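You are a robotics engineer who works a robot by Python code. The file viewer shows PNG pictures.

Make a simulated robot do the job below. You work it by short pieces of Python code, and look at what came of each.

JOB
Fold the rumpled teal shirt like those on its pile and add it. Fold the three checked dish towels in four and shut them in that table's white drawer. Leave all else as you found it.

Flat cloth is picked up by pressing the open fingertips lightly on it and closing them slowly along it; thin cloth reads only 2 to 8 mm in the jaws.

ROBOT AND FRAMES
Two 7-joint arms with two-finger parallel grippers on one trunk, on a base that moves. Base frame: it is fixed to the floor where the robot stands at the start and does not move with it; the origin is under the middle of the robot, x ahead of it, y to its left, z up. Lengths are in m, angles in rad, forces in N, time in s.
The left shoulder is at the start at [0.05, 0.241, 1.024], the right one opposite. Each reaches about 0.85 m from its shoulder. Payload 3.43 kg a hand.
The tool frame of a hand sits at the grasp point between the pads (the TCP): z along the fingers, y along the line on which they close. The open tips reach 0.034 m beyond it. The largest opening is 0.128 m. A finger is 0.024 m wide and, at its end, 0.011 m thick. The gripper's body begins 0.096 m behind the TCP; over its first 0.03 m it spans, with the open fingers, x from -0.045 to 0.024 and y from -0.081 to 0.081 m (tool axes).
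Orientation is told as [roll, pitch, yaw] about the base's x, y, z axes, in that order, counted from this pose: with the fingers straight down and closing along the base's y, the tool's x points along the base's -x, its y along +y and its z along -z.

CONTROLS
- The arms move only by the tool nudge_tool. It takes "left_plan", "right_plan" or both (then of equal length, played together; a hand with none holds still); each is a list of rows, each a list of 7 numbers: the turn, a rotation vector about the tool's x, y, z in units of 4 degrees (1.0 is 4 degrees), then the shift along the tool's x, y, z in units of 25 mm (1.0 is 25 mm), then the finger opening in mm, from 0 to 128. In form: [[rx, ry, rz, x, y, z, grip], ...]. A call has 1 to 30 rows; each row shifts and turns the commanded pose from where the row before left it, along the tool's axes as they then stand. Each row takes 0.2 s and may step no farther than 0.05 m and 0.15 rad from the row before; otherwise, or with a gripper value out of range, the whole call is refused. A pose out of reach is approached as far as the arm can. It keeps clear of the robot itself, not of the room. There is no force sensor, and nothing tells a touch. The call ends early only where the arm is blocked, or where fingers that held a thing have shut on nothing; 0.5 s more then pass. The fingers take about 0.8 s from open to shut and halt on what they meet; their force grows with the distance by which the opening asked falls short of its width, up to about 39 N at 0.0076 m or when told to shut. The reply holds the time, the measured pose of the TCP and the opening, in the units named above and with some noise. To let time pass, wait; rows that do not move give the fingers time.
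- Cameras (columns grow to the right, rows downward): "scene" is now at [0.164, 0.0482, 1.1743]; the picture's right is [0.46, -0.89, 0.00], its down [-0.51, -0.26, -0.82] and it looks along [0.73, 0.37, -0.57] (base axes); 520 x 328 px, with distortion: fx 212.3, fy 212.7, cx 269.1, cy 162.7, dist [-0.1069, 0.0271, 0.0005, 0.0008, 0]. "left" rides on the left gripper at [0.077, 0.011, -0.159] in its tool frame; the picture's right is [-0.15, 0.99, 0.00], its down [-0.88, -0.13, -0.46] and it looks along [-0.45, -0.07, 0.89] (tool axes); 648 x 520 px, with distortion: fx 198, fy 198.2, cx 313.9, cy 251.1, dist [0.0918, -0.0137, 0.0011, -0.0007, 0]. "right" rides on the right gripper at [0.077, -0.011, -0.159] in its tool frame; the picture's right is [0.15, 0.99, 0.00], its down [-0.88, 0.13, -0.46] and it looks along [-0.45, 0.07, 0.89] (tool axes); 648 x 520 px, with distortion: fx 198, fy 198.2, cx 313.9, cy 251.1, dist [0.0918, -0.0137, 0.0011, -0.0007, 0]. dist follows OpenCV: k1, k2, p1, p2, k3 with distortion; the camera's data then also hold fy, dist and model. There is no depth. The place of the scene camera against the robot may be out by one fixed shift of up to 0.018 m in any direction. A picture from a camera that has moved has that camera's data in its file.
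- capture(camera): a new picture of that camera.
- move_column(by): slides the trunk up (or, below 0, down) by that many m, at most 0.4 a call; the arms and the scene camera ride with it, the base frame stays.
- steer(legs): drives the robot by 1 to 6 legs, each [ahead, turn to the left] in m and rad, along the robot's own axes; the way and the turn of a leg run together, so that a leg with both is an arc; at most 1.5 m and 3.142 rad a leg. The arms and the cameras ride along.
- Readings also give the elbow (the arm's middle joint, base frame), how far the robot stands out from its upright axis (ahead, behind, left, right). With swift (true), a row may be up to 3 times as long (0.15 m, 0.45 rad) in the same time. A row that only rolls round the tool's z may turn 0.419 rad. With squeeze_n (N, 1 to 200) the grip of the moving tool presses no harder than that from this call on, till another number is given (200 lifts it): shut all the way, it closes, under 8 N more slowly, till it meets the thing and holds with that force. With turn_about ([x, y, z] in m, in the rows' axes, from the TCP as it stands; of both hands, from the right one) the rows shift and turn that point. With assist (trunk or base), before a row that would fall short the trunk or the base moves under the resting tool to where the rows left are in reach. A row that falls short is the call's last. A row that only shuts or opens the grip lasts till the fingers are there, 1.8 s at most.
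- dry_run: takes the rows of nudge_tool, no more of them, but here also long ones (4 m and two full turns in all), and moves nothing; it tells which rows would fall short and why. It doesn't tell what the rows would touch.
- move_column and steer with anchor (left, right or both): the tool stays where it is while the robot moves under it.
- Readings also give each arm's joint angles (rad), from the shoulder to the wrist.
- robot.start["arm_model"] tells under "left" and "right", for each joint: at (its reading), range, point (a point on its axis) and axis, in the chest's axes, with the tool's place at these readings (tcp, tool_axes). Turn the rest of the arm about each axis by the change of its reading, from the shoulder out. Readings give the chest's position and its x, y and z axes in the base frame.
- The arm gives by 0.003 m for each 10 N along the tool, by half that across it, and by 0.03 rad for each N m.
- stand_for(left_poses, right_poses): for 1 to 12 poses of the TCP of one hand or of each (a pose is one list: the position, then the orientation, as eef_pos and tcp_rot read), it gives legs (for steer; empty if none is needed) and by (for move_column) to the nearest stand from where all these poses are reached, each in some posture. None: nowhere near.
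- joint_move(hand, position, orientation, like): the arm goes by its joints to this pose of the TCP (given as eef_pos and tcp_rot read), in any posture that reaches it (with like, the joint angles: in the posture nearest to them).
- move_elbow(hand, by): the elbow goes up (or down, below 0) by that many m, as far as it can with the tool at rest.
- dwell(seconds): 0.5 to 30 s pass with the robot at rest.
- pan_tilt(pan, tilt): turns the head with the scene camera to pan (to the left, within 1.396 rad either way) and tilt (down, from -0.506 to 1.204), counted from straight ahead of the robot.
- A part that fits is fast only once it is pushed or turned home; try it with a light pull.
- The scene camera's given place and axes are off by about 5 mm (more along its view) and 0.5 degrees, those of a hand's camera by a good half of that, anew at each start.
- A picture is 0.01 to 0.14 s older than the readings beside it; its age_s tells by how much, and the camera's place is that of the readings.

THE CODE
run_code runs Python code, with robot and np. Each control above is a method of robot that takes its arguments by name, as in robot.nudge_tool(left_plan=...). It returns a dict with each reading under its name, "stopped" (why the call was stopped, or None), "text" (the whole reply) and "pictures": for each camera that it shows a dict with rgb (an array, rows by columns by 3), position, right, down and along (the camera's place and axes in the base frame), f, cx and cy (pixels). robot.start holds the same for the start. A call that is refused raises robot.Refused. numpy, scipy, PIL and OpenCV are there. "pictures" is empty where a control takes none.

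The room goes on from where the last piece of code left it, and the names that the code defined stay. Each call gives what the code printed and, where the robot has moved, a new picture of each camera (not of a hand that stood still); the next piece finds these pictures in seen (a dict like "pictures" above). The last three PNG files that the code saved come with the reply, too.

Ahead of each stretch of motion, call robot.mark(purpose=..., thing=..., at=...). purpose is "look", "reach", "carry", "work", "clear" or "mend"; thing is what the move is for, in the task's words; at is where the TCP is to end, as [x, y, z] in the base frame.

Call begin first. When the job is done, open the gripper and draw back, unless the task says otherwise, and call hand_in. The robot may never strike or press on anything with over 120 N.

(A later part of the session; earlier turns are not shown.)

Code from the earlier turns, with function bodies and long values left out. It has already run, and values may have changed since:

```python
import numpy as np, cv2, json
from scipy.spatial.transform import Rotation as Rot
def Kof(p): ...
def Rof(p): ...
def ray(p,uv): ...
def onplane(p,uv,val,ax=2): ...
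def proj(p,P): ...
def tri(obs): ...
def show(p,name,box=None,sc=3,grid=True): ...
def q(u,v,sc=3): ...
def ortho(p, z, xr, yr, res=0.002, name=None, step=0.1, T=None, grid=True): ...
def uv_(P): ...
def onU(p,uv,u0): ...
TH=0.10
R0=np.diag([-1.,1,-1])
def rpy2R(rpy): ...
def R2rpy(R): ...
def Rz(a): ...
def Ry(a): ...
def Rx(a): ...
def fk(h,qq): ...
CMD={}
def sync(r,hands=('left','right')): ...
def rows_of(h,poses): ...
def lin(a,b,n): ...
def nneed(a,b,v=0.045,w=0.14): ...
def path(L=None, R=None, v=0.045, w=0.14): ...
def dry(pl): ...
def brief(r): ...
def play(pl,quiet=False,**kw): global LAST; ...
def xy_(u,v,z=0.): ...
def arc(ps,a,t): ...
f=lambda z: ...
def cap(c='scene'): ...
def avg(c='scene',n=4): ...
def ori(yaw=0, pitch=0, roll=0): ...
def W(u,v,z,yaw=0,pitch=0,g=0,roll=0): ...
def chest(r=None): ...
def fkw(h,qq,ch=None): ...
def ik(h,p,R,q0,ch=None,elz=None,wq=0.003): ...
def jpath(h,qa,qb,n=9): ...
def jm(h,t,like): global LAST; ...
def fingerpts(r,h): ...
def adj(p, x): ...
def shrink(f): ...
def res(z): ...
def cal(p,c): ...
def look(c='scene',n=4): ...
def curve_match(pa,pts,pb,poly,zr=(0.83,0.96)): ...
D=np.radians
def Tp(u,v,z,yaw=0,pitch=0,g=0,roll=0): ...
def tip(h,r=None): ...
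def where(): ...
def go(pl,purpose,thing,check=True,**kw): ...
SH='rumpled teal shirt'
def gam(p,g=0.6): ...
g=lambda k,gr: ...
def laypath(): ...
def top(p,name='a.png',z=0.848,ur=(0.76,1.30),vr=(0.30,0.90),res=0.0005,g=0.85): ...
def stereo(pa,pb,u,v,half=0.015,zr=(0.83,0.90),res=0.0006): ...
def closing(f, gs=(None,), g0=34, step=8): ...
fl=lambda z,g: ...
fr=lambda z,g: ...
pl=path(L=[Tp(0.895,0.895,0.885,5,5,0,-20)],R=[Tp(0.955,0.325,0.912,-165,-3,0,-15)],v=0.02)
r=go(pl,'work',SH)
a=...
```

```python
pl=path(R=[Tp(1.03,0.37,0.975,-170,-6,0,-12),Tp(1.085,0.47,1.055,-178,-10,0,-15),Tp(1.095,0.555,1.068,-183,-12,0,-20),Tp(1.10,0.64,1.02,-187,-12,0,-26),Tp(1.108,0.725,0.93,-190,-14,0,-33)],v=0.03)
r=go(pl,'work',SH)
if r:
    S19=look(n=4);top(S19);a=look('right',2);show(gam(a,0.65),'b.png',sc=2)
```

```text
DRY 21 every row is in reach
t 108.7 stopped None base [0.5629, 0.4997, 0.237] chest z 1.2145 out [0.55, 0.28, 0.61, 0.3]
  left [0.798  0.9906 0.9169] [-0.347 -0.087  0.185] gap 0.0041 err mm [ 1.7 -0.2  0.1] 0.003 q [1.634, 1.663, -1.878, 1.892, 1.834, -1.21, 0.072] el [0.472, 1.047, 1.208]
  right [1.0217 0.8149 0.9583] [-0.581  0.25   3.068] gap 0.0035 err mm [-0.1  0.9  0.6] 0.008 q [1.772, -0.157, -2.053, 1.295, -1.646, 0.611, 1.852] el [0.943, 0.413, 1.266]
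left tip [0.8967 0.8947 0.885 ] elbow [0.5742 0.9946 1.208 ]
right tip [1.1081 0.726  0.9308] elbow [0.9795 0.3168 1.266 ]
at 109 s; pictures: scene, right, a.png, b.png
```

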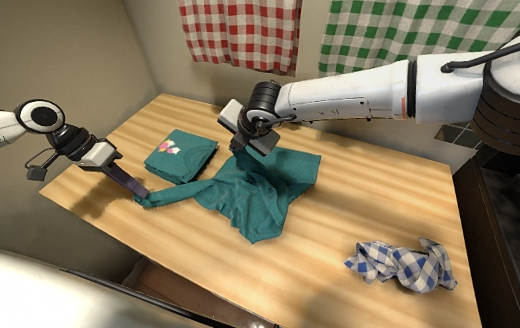

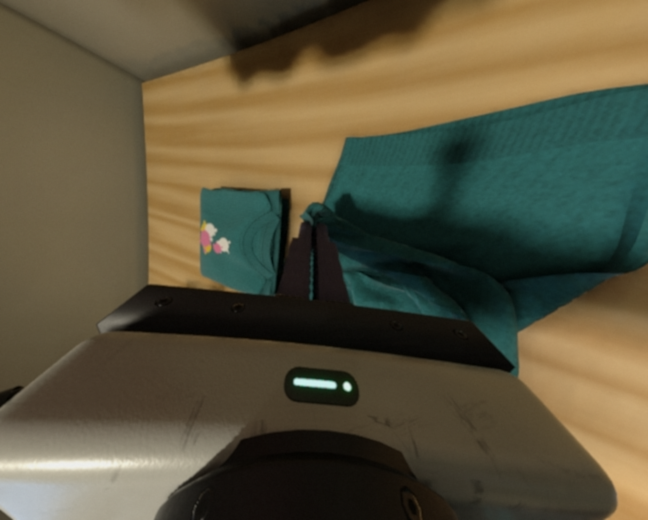

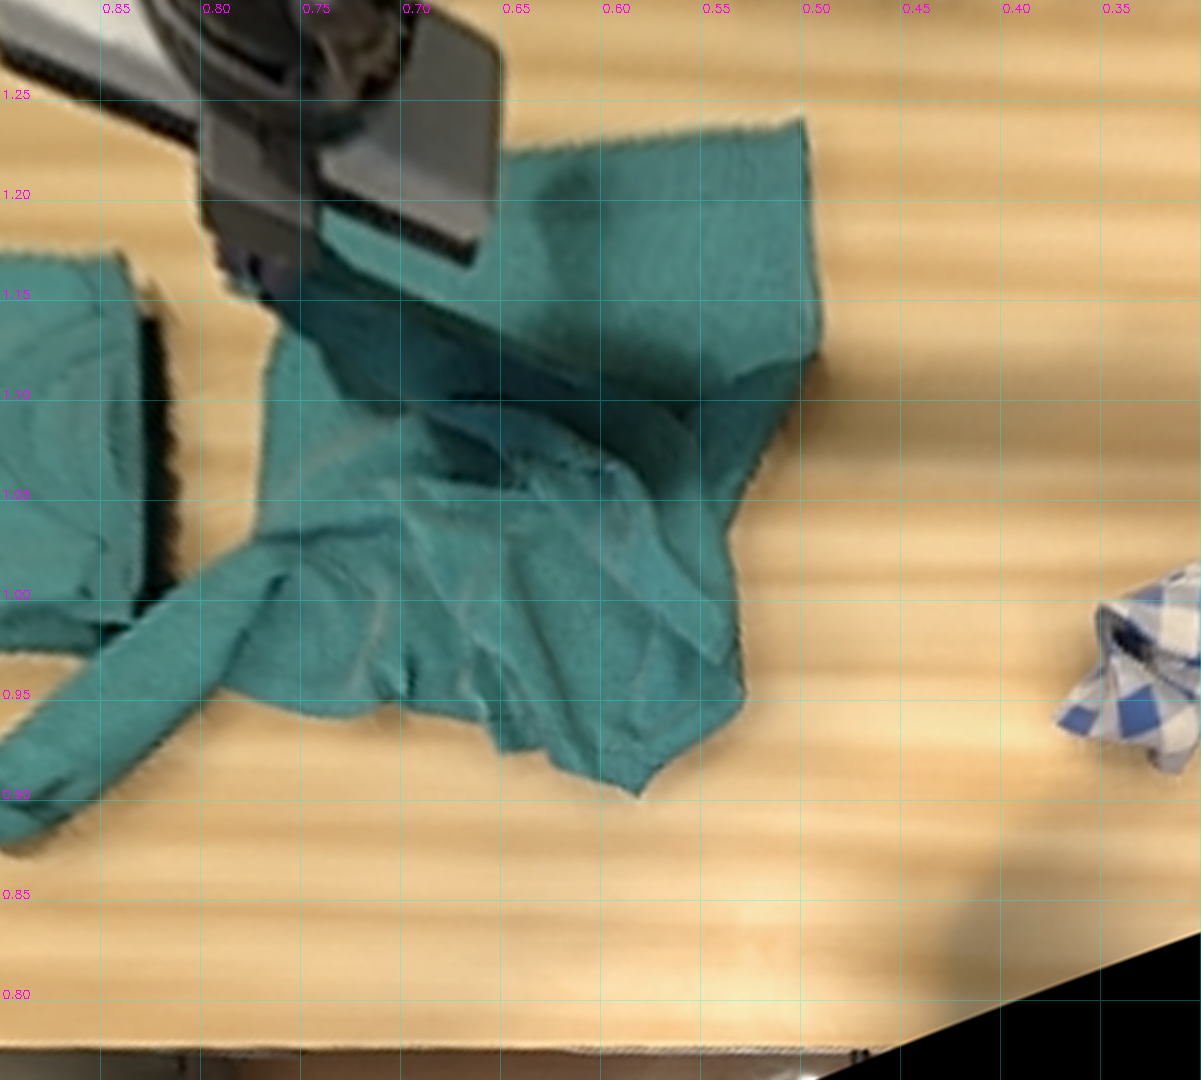

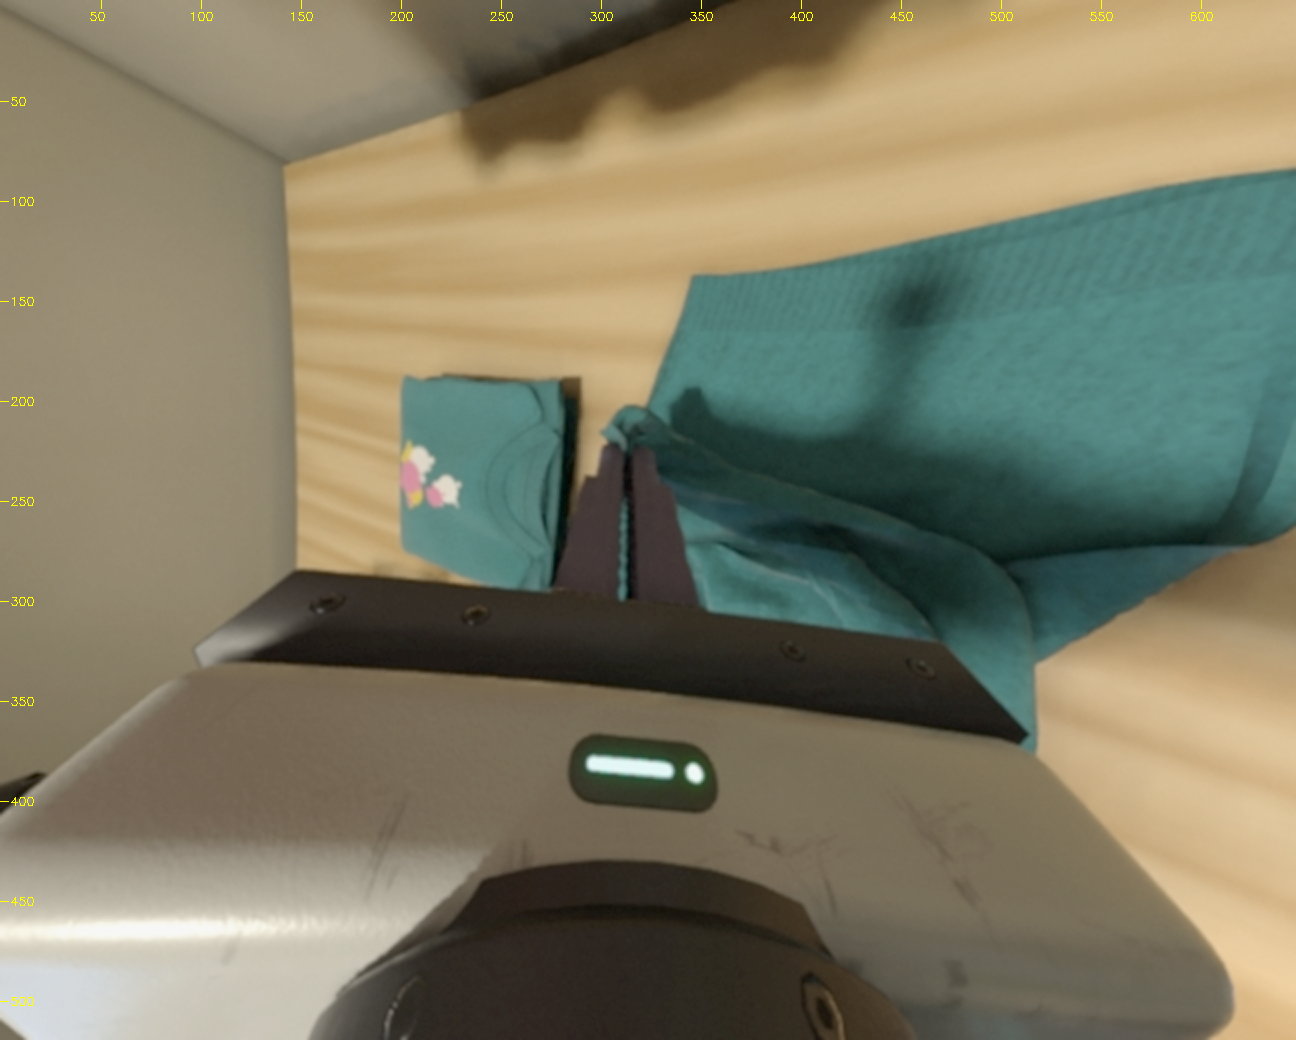

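```python
pl=path(R=[Tp(1.15,0.69,0.895,-205,-18,0,-22),Tp(1.174,0.663,0.858,-215,-22,0,-14)],v=0.025)
pl['right']+=[Tp(1.174,0.663,0.858,-215,-22,28,-14),Tp(1.178,0.666,0.875,-215,-22,32,-14),Tp(1.16,0.65,0.91,-212,-18,36,-14)]
r=go(pl,'work',SH)
if r:
    pl=path(R=[Tp(1.05,0.66,0.925,-195,-8,40,-18),Tp(0.95,0.70,0.905,-180,0,44,-18)])
    print(dry(pl)['text'])
    S20=look(n=4);top(S20);a=look('right',2);show(gam(a,0.65),'b.png',sc=2);a=look('left',2);top(a,'c.png',g=0.65)
```

```text
DRY 8 right hand would fall short: row 4, 5 (row 4: the arm would meet the robot's body; short by 0.021 m and 0.122 rad; another posture of the arm reaches the last pose; with assist the robot looks for a place from which the rows are in reach)
at 109 s; pictures: scene
```

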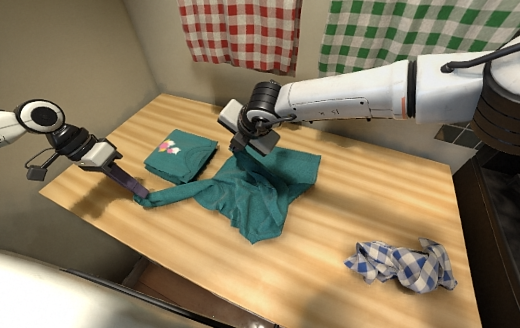

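```python
def Tl(u,v,z,yaw=0,az=0,lean=0,g=0):
    # fingers lean by 'lean' degrees toward room azimuth 'az'
    ax=np.array([np.sin(D(az)),-np.cos(D(az)),0.])
    R=Rz(TH)@Rot.from_rotvec(ax*D(lean)).as_matrix()@Rz(D(yaw))@R0
    return (xy_(u,v,z)-0.034*R[:,2],R,g)
def desc(R):
    Rr=Rz(-TH)@R;z=Rr[:,2];lean=np.degrees(np.arccos(-z[2]));az=np.degrees(np.arctan2(z[1],z[0]))
    ax=np.array([np.sin(D(az)),-np.cos(D(az)),0.]);Y=Rot.from_rotvec(-ax*D(lean)).as_matrix()@Rr@R0.T
    return np.round([np.degrees(np.arctan2(Y[1,0],Y[0,0])),az,lean],1)
print(desc(CMD['right'][1]),desc(CMD['left'][1]))
pl=path(R=[Tl(1.15,0.69,0.895,-200,50,35),Tl(1.174,0.663,0.858,-210,45,33)],v=0.025)
pl['right']+=[Tl(1.174,0.663,0.858,-210,45,33,28),Tl(1.174,0.663,0.875,-210,45,33,32),Tl(1.155,0.645,0.91,-208,50,30,36)]
r=go(pl,'work',SH)
if r:
    S20=look(n=4);top(S20);a=look('right',2);show(gam(a,0.65),'b.png',sc=2);a=look('left',2);top(a,'c.png',g=0.65)
```

```text
[174.2  59.6  35.5] [  4.1 -71.5  20.6]
DRY 9 every row is in reach
t 111.6 stopped None base [0.5629, 0.4997, 0.237] chest z 1.2147 out [0.59, 0.28, 0.61, 0.3]
  left [0.798  0.9908 0.9169] [-0.347 -0.087  0.187] gap 0.0041 err mm [1.7 0.  0.1] 0.002 q [1.634, 1.663, -1.878, 1.892, 1.834, -1.208, 0.072] el [0.472, 1.047, 1.208]
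  right [1.0756 0.7437 0.9395] [-0.518  0.112  2.73 ] gap 0.036 err mm [0.3 0.7 0.1] 0.010 q [1.768, -0.028, -2.087, 1.325, -1.606, 0.689, 2.082] el [0.958, 0.375, 1.2651]
left tip [0.8967 0.8949 0.885 ] elbow [0.5742 0.9946 1.208 ]
right tip [1.1556 0.6457 0.9101] elbow [0.9907 0.2775 1.2651]
at 112 s; pictures: scene, right, a.png, b.png, c.png
```

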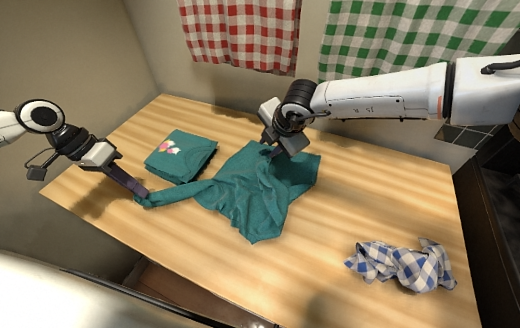

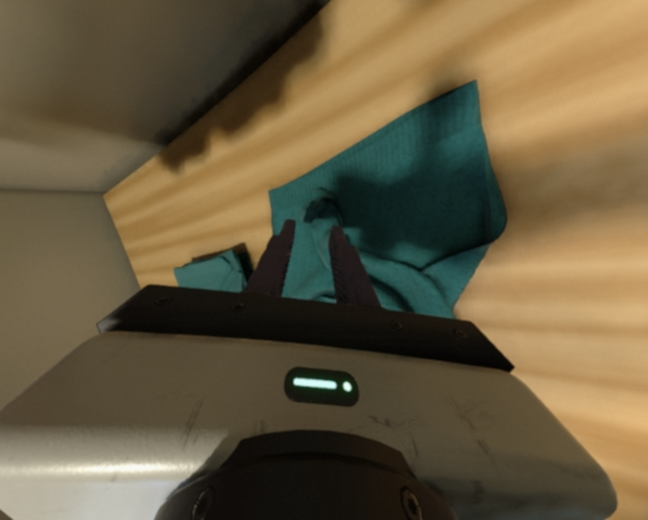

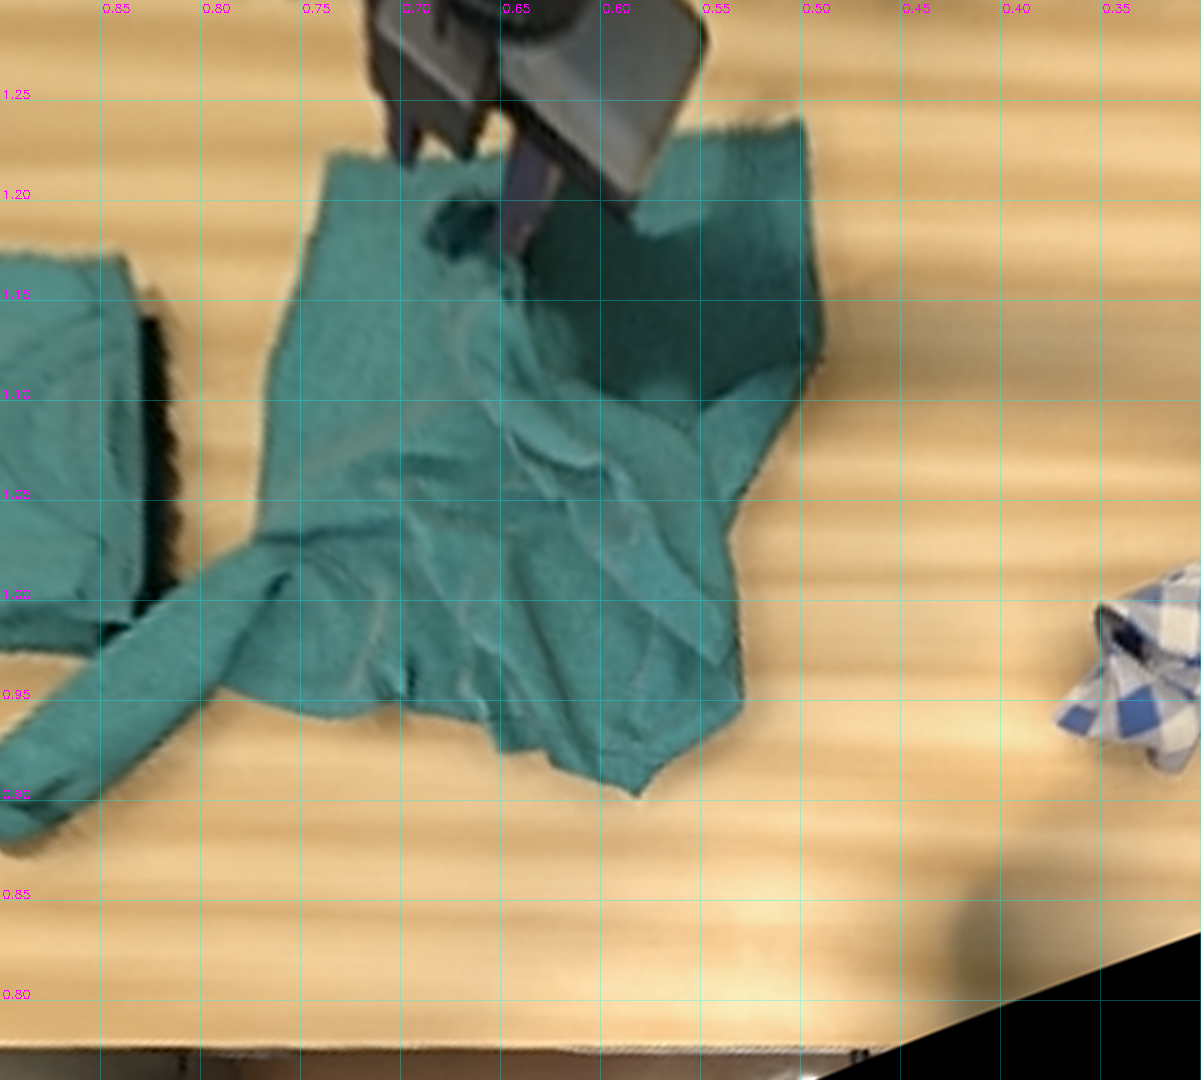

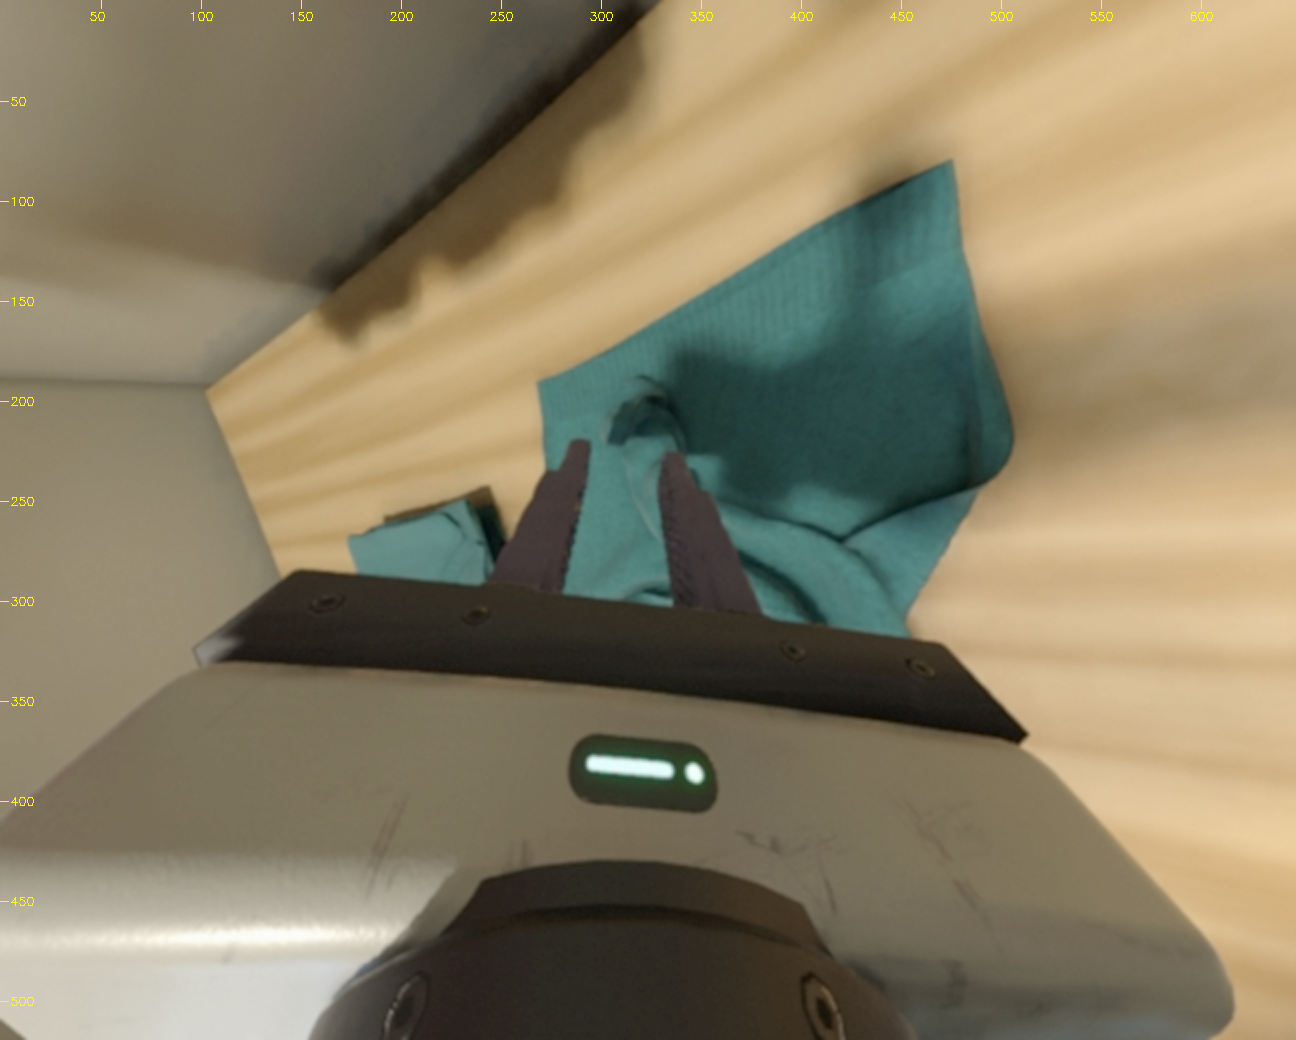

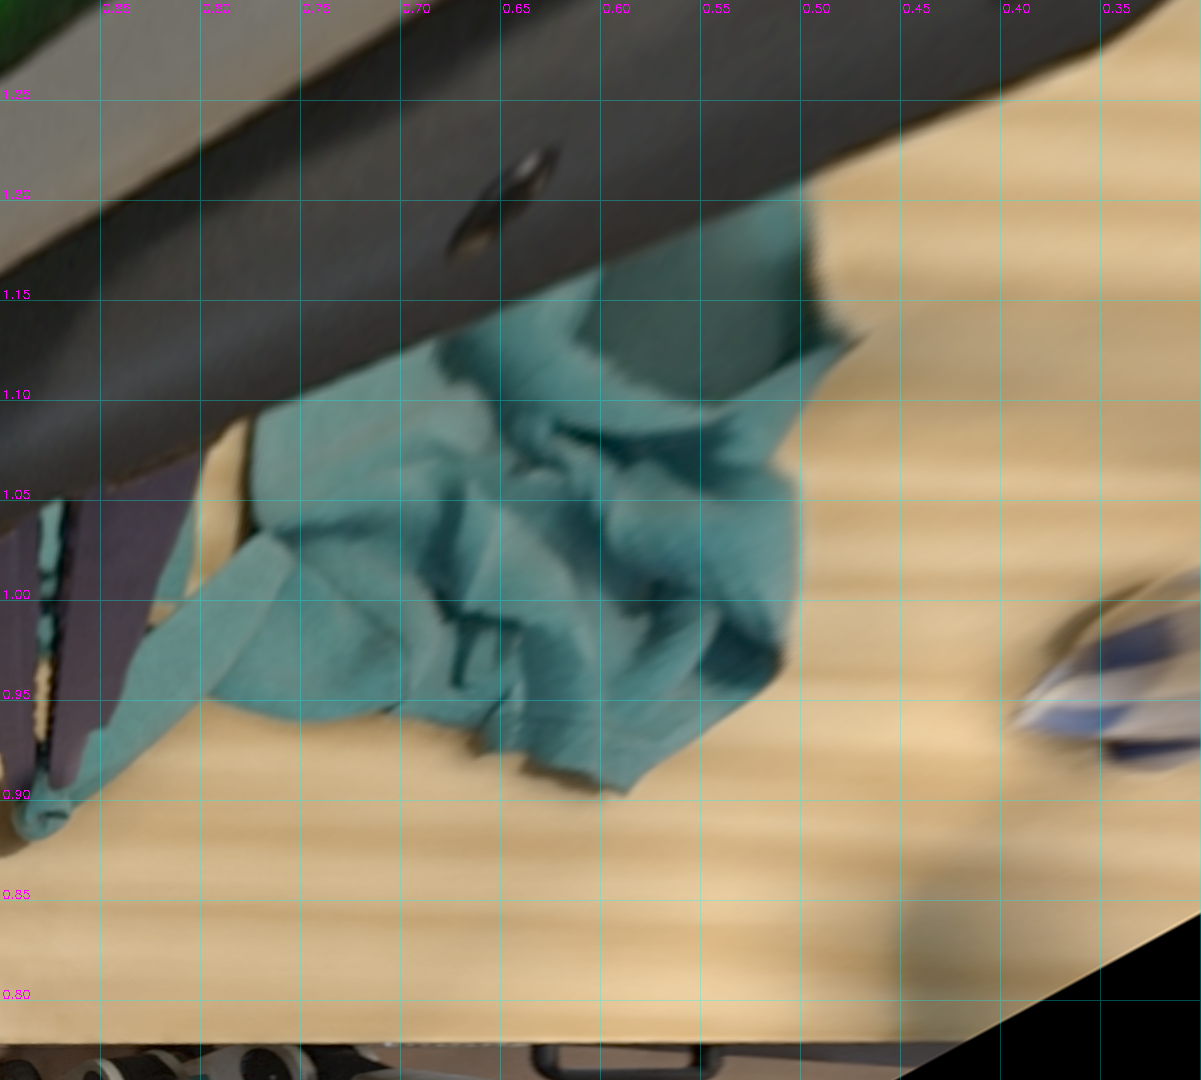

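```python
fr=lambda v,z,g:Tp(1.188,v,z,-178,-20,g,-3)
pl=path(R=[fr(0.56,0.895,40),fr(0.502,0.872,36)],v=0.035)
r=go(pl,'reach',SH)
if r:
    a=look('right',3);top(a,'a.png',z=0.842,ur=(1.05,1.28),vr=(0.42,0.70),res=0.0003,g=0.65)
    b=look(n=3);show(gam(b,0.8),'b.png',box=(200,60,420,260),sc=5)
```

```text
DRY 7 every row is in reach
t 113.5 stopped None base [0.5629, 0.4997, 0.237] chest z 1.2146 out [0.6, 0.28, 0.61, 0.32]
  left [0.7979 0.9908 0.9168] [-0.347 -0.087  0.187] gap 0.0041 err mm [ 1.6  0.  -0. ] 0.002 q [1.634, 1.663, -1.878, 1.892, 1.834, -1.208, 0.072] el [0.472, 1.047, 1.208]
  right [1.1207 0.6155 0.9041] [-0.054  0.356 -3.005] gap 0.036 err mm [0.  0.7 0.2] 0.007 q [1.791, 0.089, -2.199, 1.382, -1.597, 0.901, 1.44] el [0.967, 0.339, 1.271]
left tip [0.8966 0.8949 0.8849] elbow [0.5742 0.9946 1.208 ]
right tip [1.1883 0.5028 0.8723] elbow [0.996  0.2408 1.271 ]
at 114 s; pictures: scene, right, a.png, b.png
```

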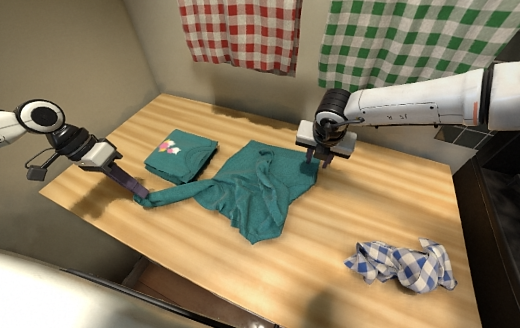

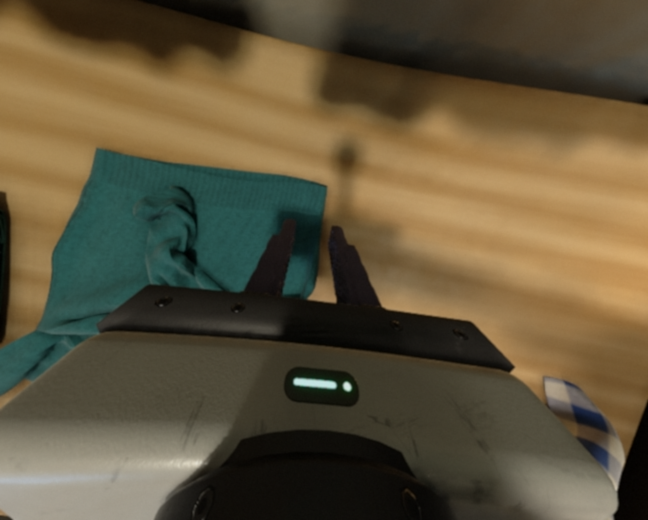

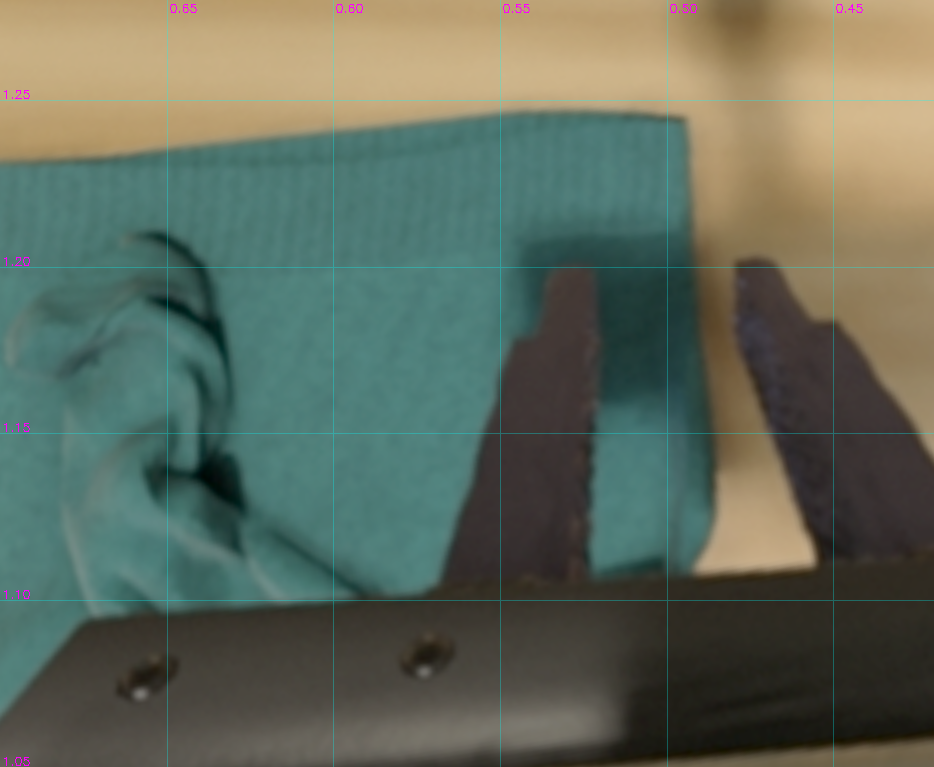

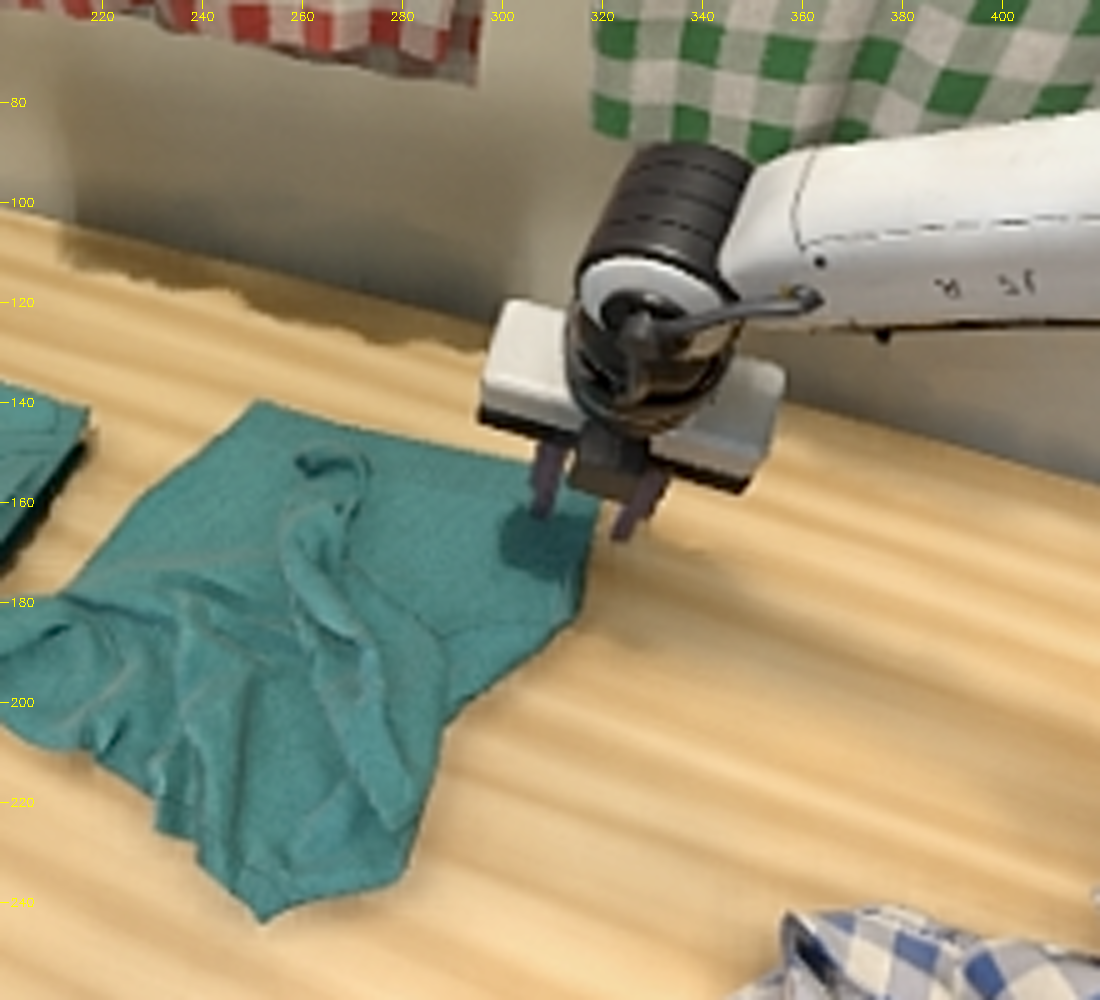

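```python
fr=lambda v,z,g:Tp(1.192,v,z,-177,-20,g,-3)
pl=path(R=[fr(0.494,0.855,36),fr(0.494,0.8435,36)],v=[0.02,0.012])
pl['right']+=closing(lambda f,g:fr(0.494+(36-max(g,5))/2000*0.9,0.8438,g),g0=36,step=7)
r=go(pl,'reach',SH)
a=look('right',3);show(gam(a,0.6),'a.png',box=(230,140,400,300),sc=6)
```

```text
DRY 7 every row is in reach
t 115.3 stopped None base [0.5629, 0.4997, 0.237] chest z 1.2147 out [0.61, 0.28, 0.61, 0.31]
  left [0.7975 0.9905 0.917 ] [-0.347 -0.087  0.185] gap 0.0041 err mm [ 1.2 -0.3  0.2] 0.003 q [1.632, 1.663, -1.878, 1.894, 1.834, -1.208, 0.072] el [0.472, 1.047, 1.208]
  right [1.1247 0.6217 0.8779] [-0.054  0.358 -2.99 ] gap 0.0023 err mm [0.6 0.8 2.2] 0.009 q [1.724, 0.059, -2.211, 1.314, -1.627, 0.869, 1.421] el [0.968, 0.349, 1.25]
left tip [0.8962 0.8946 0.8851] elbow [0.5742 0.9946 1.208 ]
right tip [1.1929 0.5088 0.8461] elbow [0.998  0.2506 1.25  ]
at 115 s; pictures: scene, right, a.png
```

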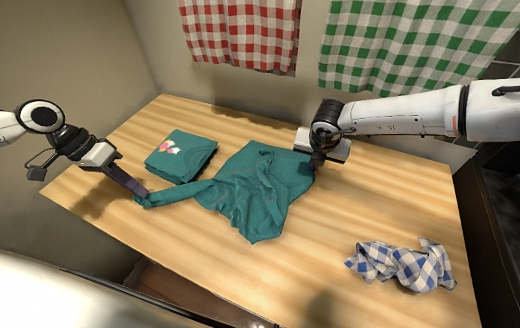

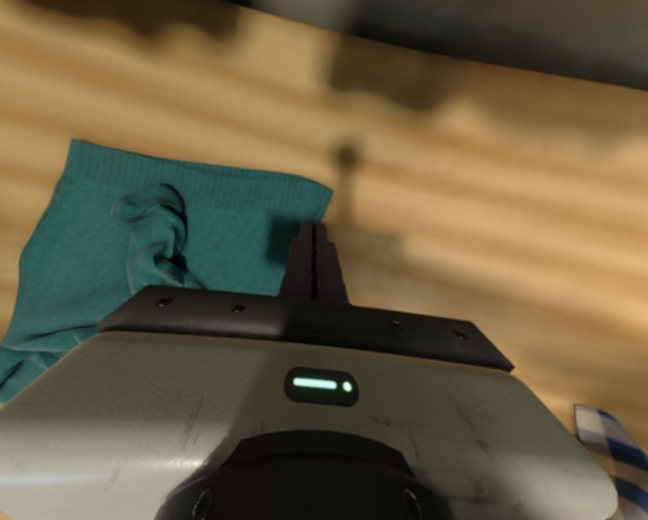

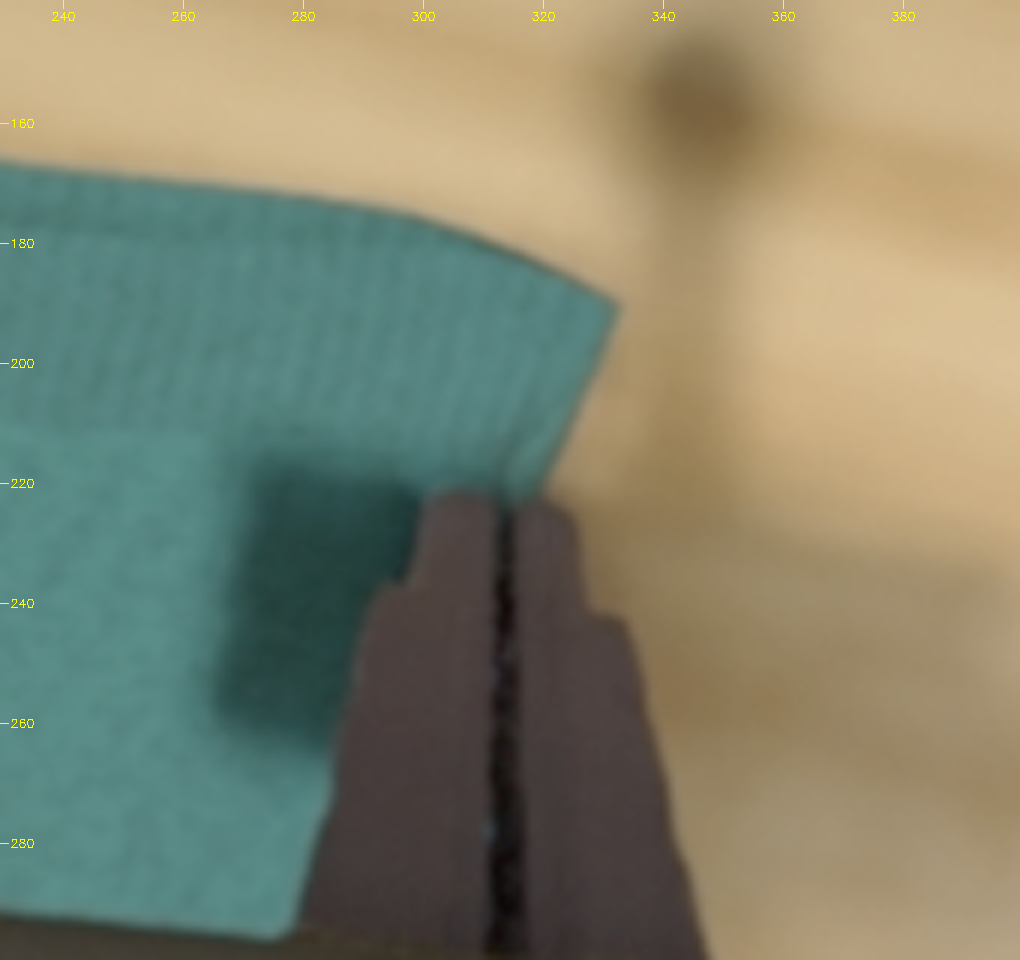

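```python
F=lambda v,z,ro,g,u=1.19:Tp(u,v,z,-178,-23,g,ro)
pl=path(R=[F(0.518,0.866,0,0),F(0.540,0.872,5,0),F(0.558,0.860,10,0)],v=0.016,w=0.1)
r=go(pl,'work',SH)
if r:
    a=look('right',3);show(gam(a,0.6),'a.png',box=(200,120,420,310),sc=5)
    b=look(n=3);show(gam(b,0.8),'b.png',box=(220,100,360,240),sc=7)
```

```text
DRY 6 every row is in reach
t 117.0 stopped None base [0.5629, 0.4997, 0.237] chest z 1.2135 out [0.61, 0.28, 0.61, 0.3]
  left [0.7977 0.9906 0.9171] [-0.347 -0.087  0.185] gap 0.0041 err mm [ 1.4 -0.2  0.3] 0.003 q [1.635, 1.665, -1.874, 1.894, 1.834, -1.213, 0.072] el [0.472, 1.047, 1.207]
  right [1.115  0.6788 0.8912] [ 0.173  0.405 -3.011] gap 0.0023 err mm [0.4 0.7 0.4] 0.005 q [1.634, -0.272, -2.159, 0.916, -1.597, 1.197, 1.4] el [0.93, 0.444, 1.221]
left tip [0.8964 0.8947 0.8852] elbow [0.5742 0.9946 1.207 ]
right tip [1.1906 0.5586 0.8604] elbow [0.9697 0.3489 1.221 ]
at 117 s; pictures: scene, right, a.png, b.png
```

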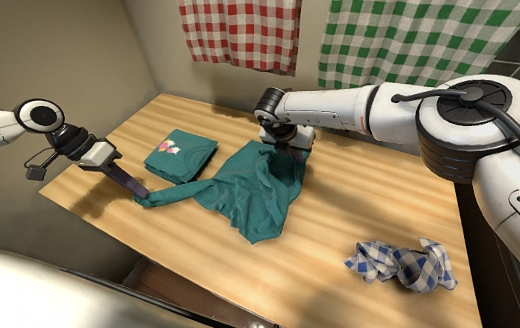

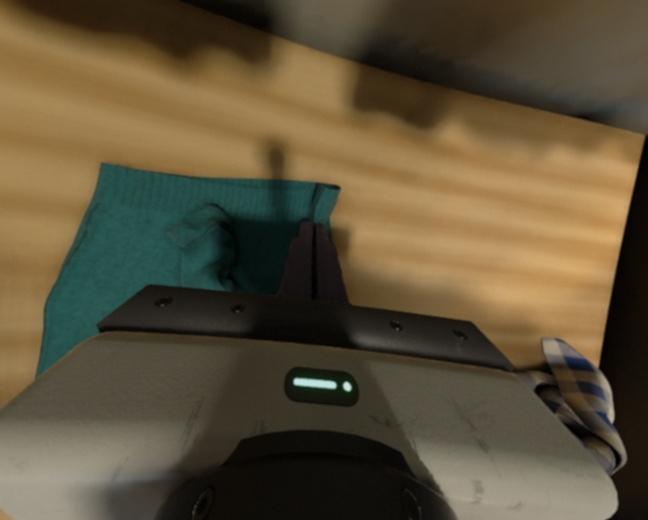

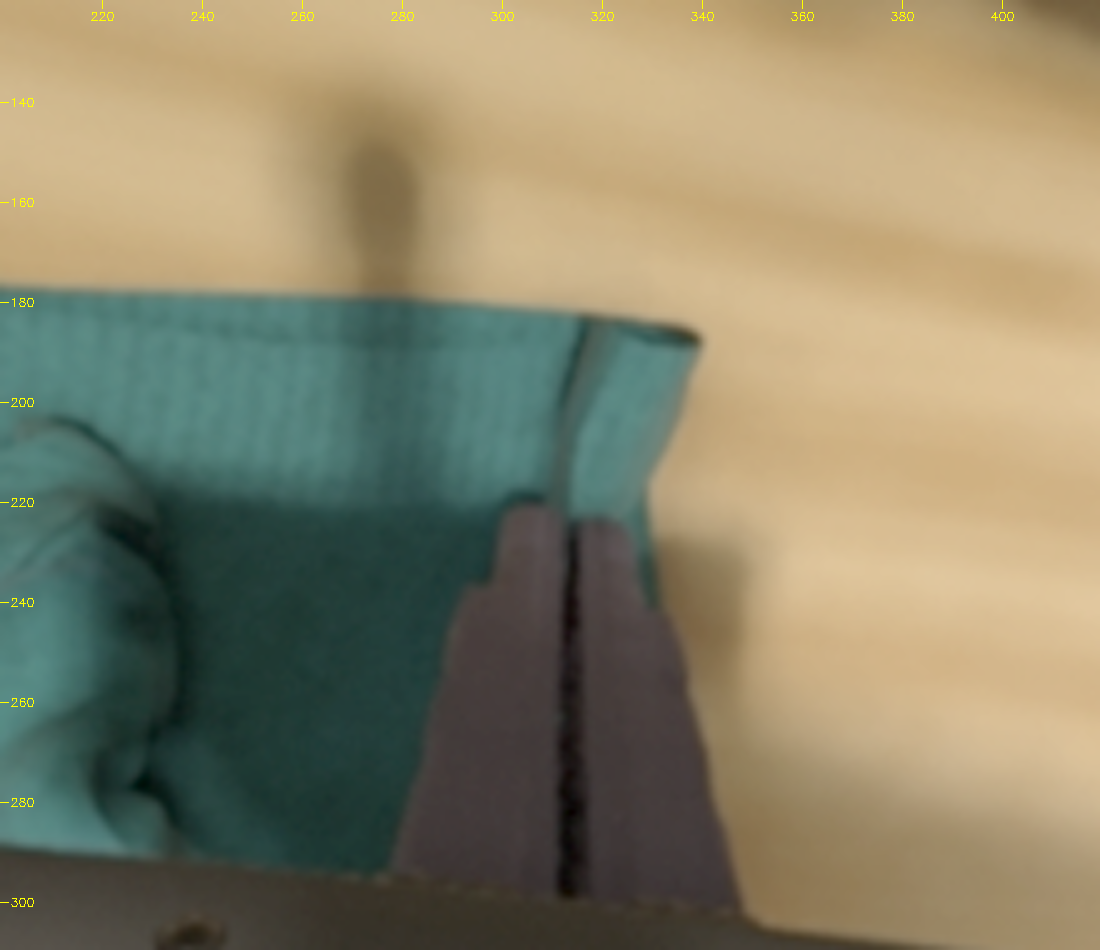

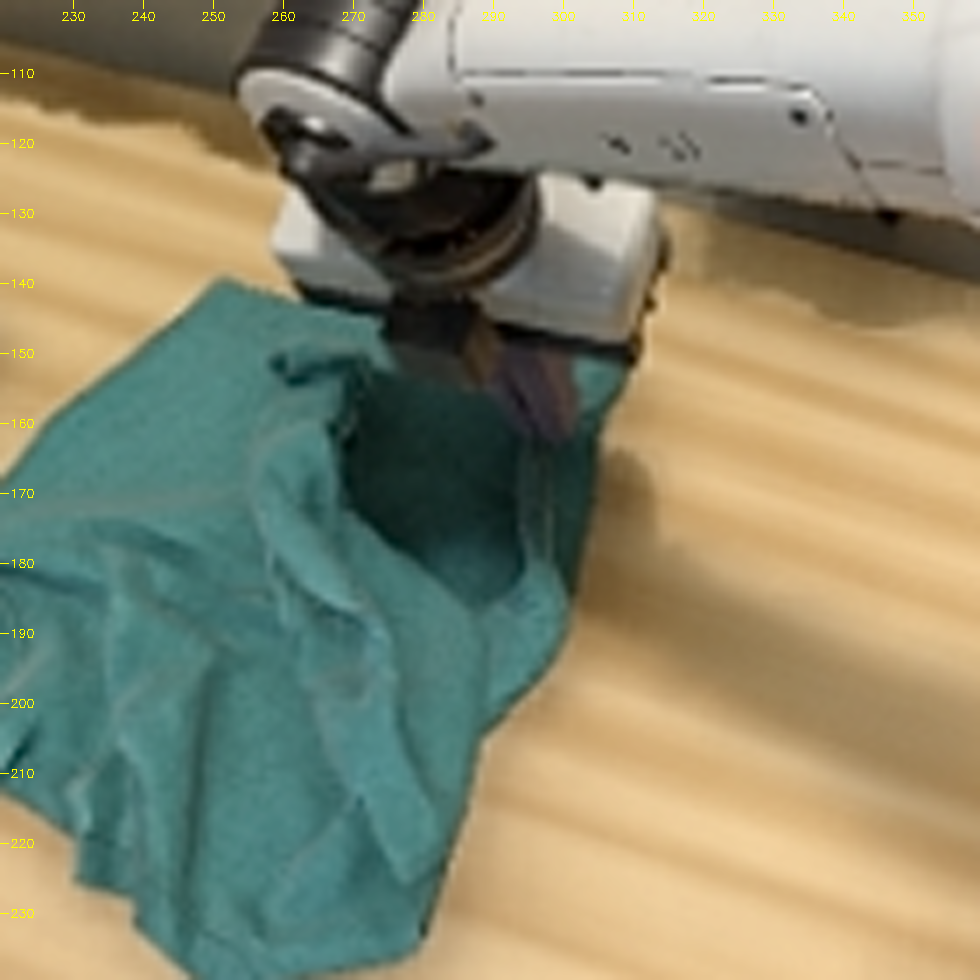

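```python
pl={'right':[F(0.564,0.853,10,0),F(0.564,0.853,10,0),F(0.570,0.852,8,14),F(0.577,0.851,6,20),F(0.582,0.851,4,20),F(0.582,0.866,2,20),F(0.58,0.885,0,20,1.18)]}
r=go(pl,'work',SH)
if r:
    pl=path(R=[Tl(1.07,0.62,0.915,-165,40,20,36),Tl(0.965,0.675,0.90,-120,85,18,40)])
    r=go(pl,'reach',SH)
    S21=look(n=4);top(S21);R21=look('right',3);top(R21,'b.png',z=0.847,ur=(0.86,1.12),vr=(0.56,0.86),res=0.0003,g=0.65);L21=look('left',2);top(L21,'c.png',g=0.65)
```

```text
DRY 7 every row is in reach
t 119.0 stopped None base [0.5629, 0.4997, 0.237] chest z 1.2111 out [0.6, 0.28, 0.61, 0.3]
  left [0.7978 0.9907 0.9168] [-0.347 -0.087  0.185] gap 0.0041 err mm [ 1.5 -0.1 -0. ] 0.003 q [1.628, 1.667, -1.862, 1.895, 1.836, -1.218, 0.075] el [0.471, 1.047, 1.205]
  right [1.1032 0.6936 0.9165] [ 0.002  0.405 -3.005] gap 0.0203 err mm [0.2 0.5 0.2] 0.004 q [1.688, -0.129, -2.033, 1.14, -1.682, 1.115, 1.461] el [0.949, 0.406, 1.238]
left tip [0.8965 0.8948 0.8849] elbow [0.5732 0.9947 1.205 ]
right tip [1.1803 0.5804 0.8853] elbow [0.9848 0.3092 1.238 ]
DRY 9 every row is in reach
t 121.3 stopped None base [0.5629, 0.4997, 0.237] chest z 1.2148 out [0.44, 0.28, 0.61, 0.3]
  left [0.7977 0.9906 0.9169] [-0.347 -0.087  0.185] gap 0.0041 err mm [ 1.4 -0.2  0.1] 0.003 q [1.623, 1.663, -1.869, 1.894, 1.834, -1.208, 0.07] el [0.472, 1.047, 1.208]
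  right [0.8925 0.7582 0.9325] [-0.133  0.29  -2.012] gap 0.0391 err mm [-0.4  0.7  0.2] 0.007 q [1.674, -0.11, -1.859, 1.531, -1.553, 0.974, 0.74] el [0.951, 0.402, 1.241]
left tip [0.8964 0.8947 0.885 ] elbow [0.5742 0.9946 1.208 ]
right tip [0.9648 0.6759 0.9002] elbow [0.9864 0.3051 1.241 ]
at 121 s; pictures: scene, right, a.png, b.png, c.png
```

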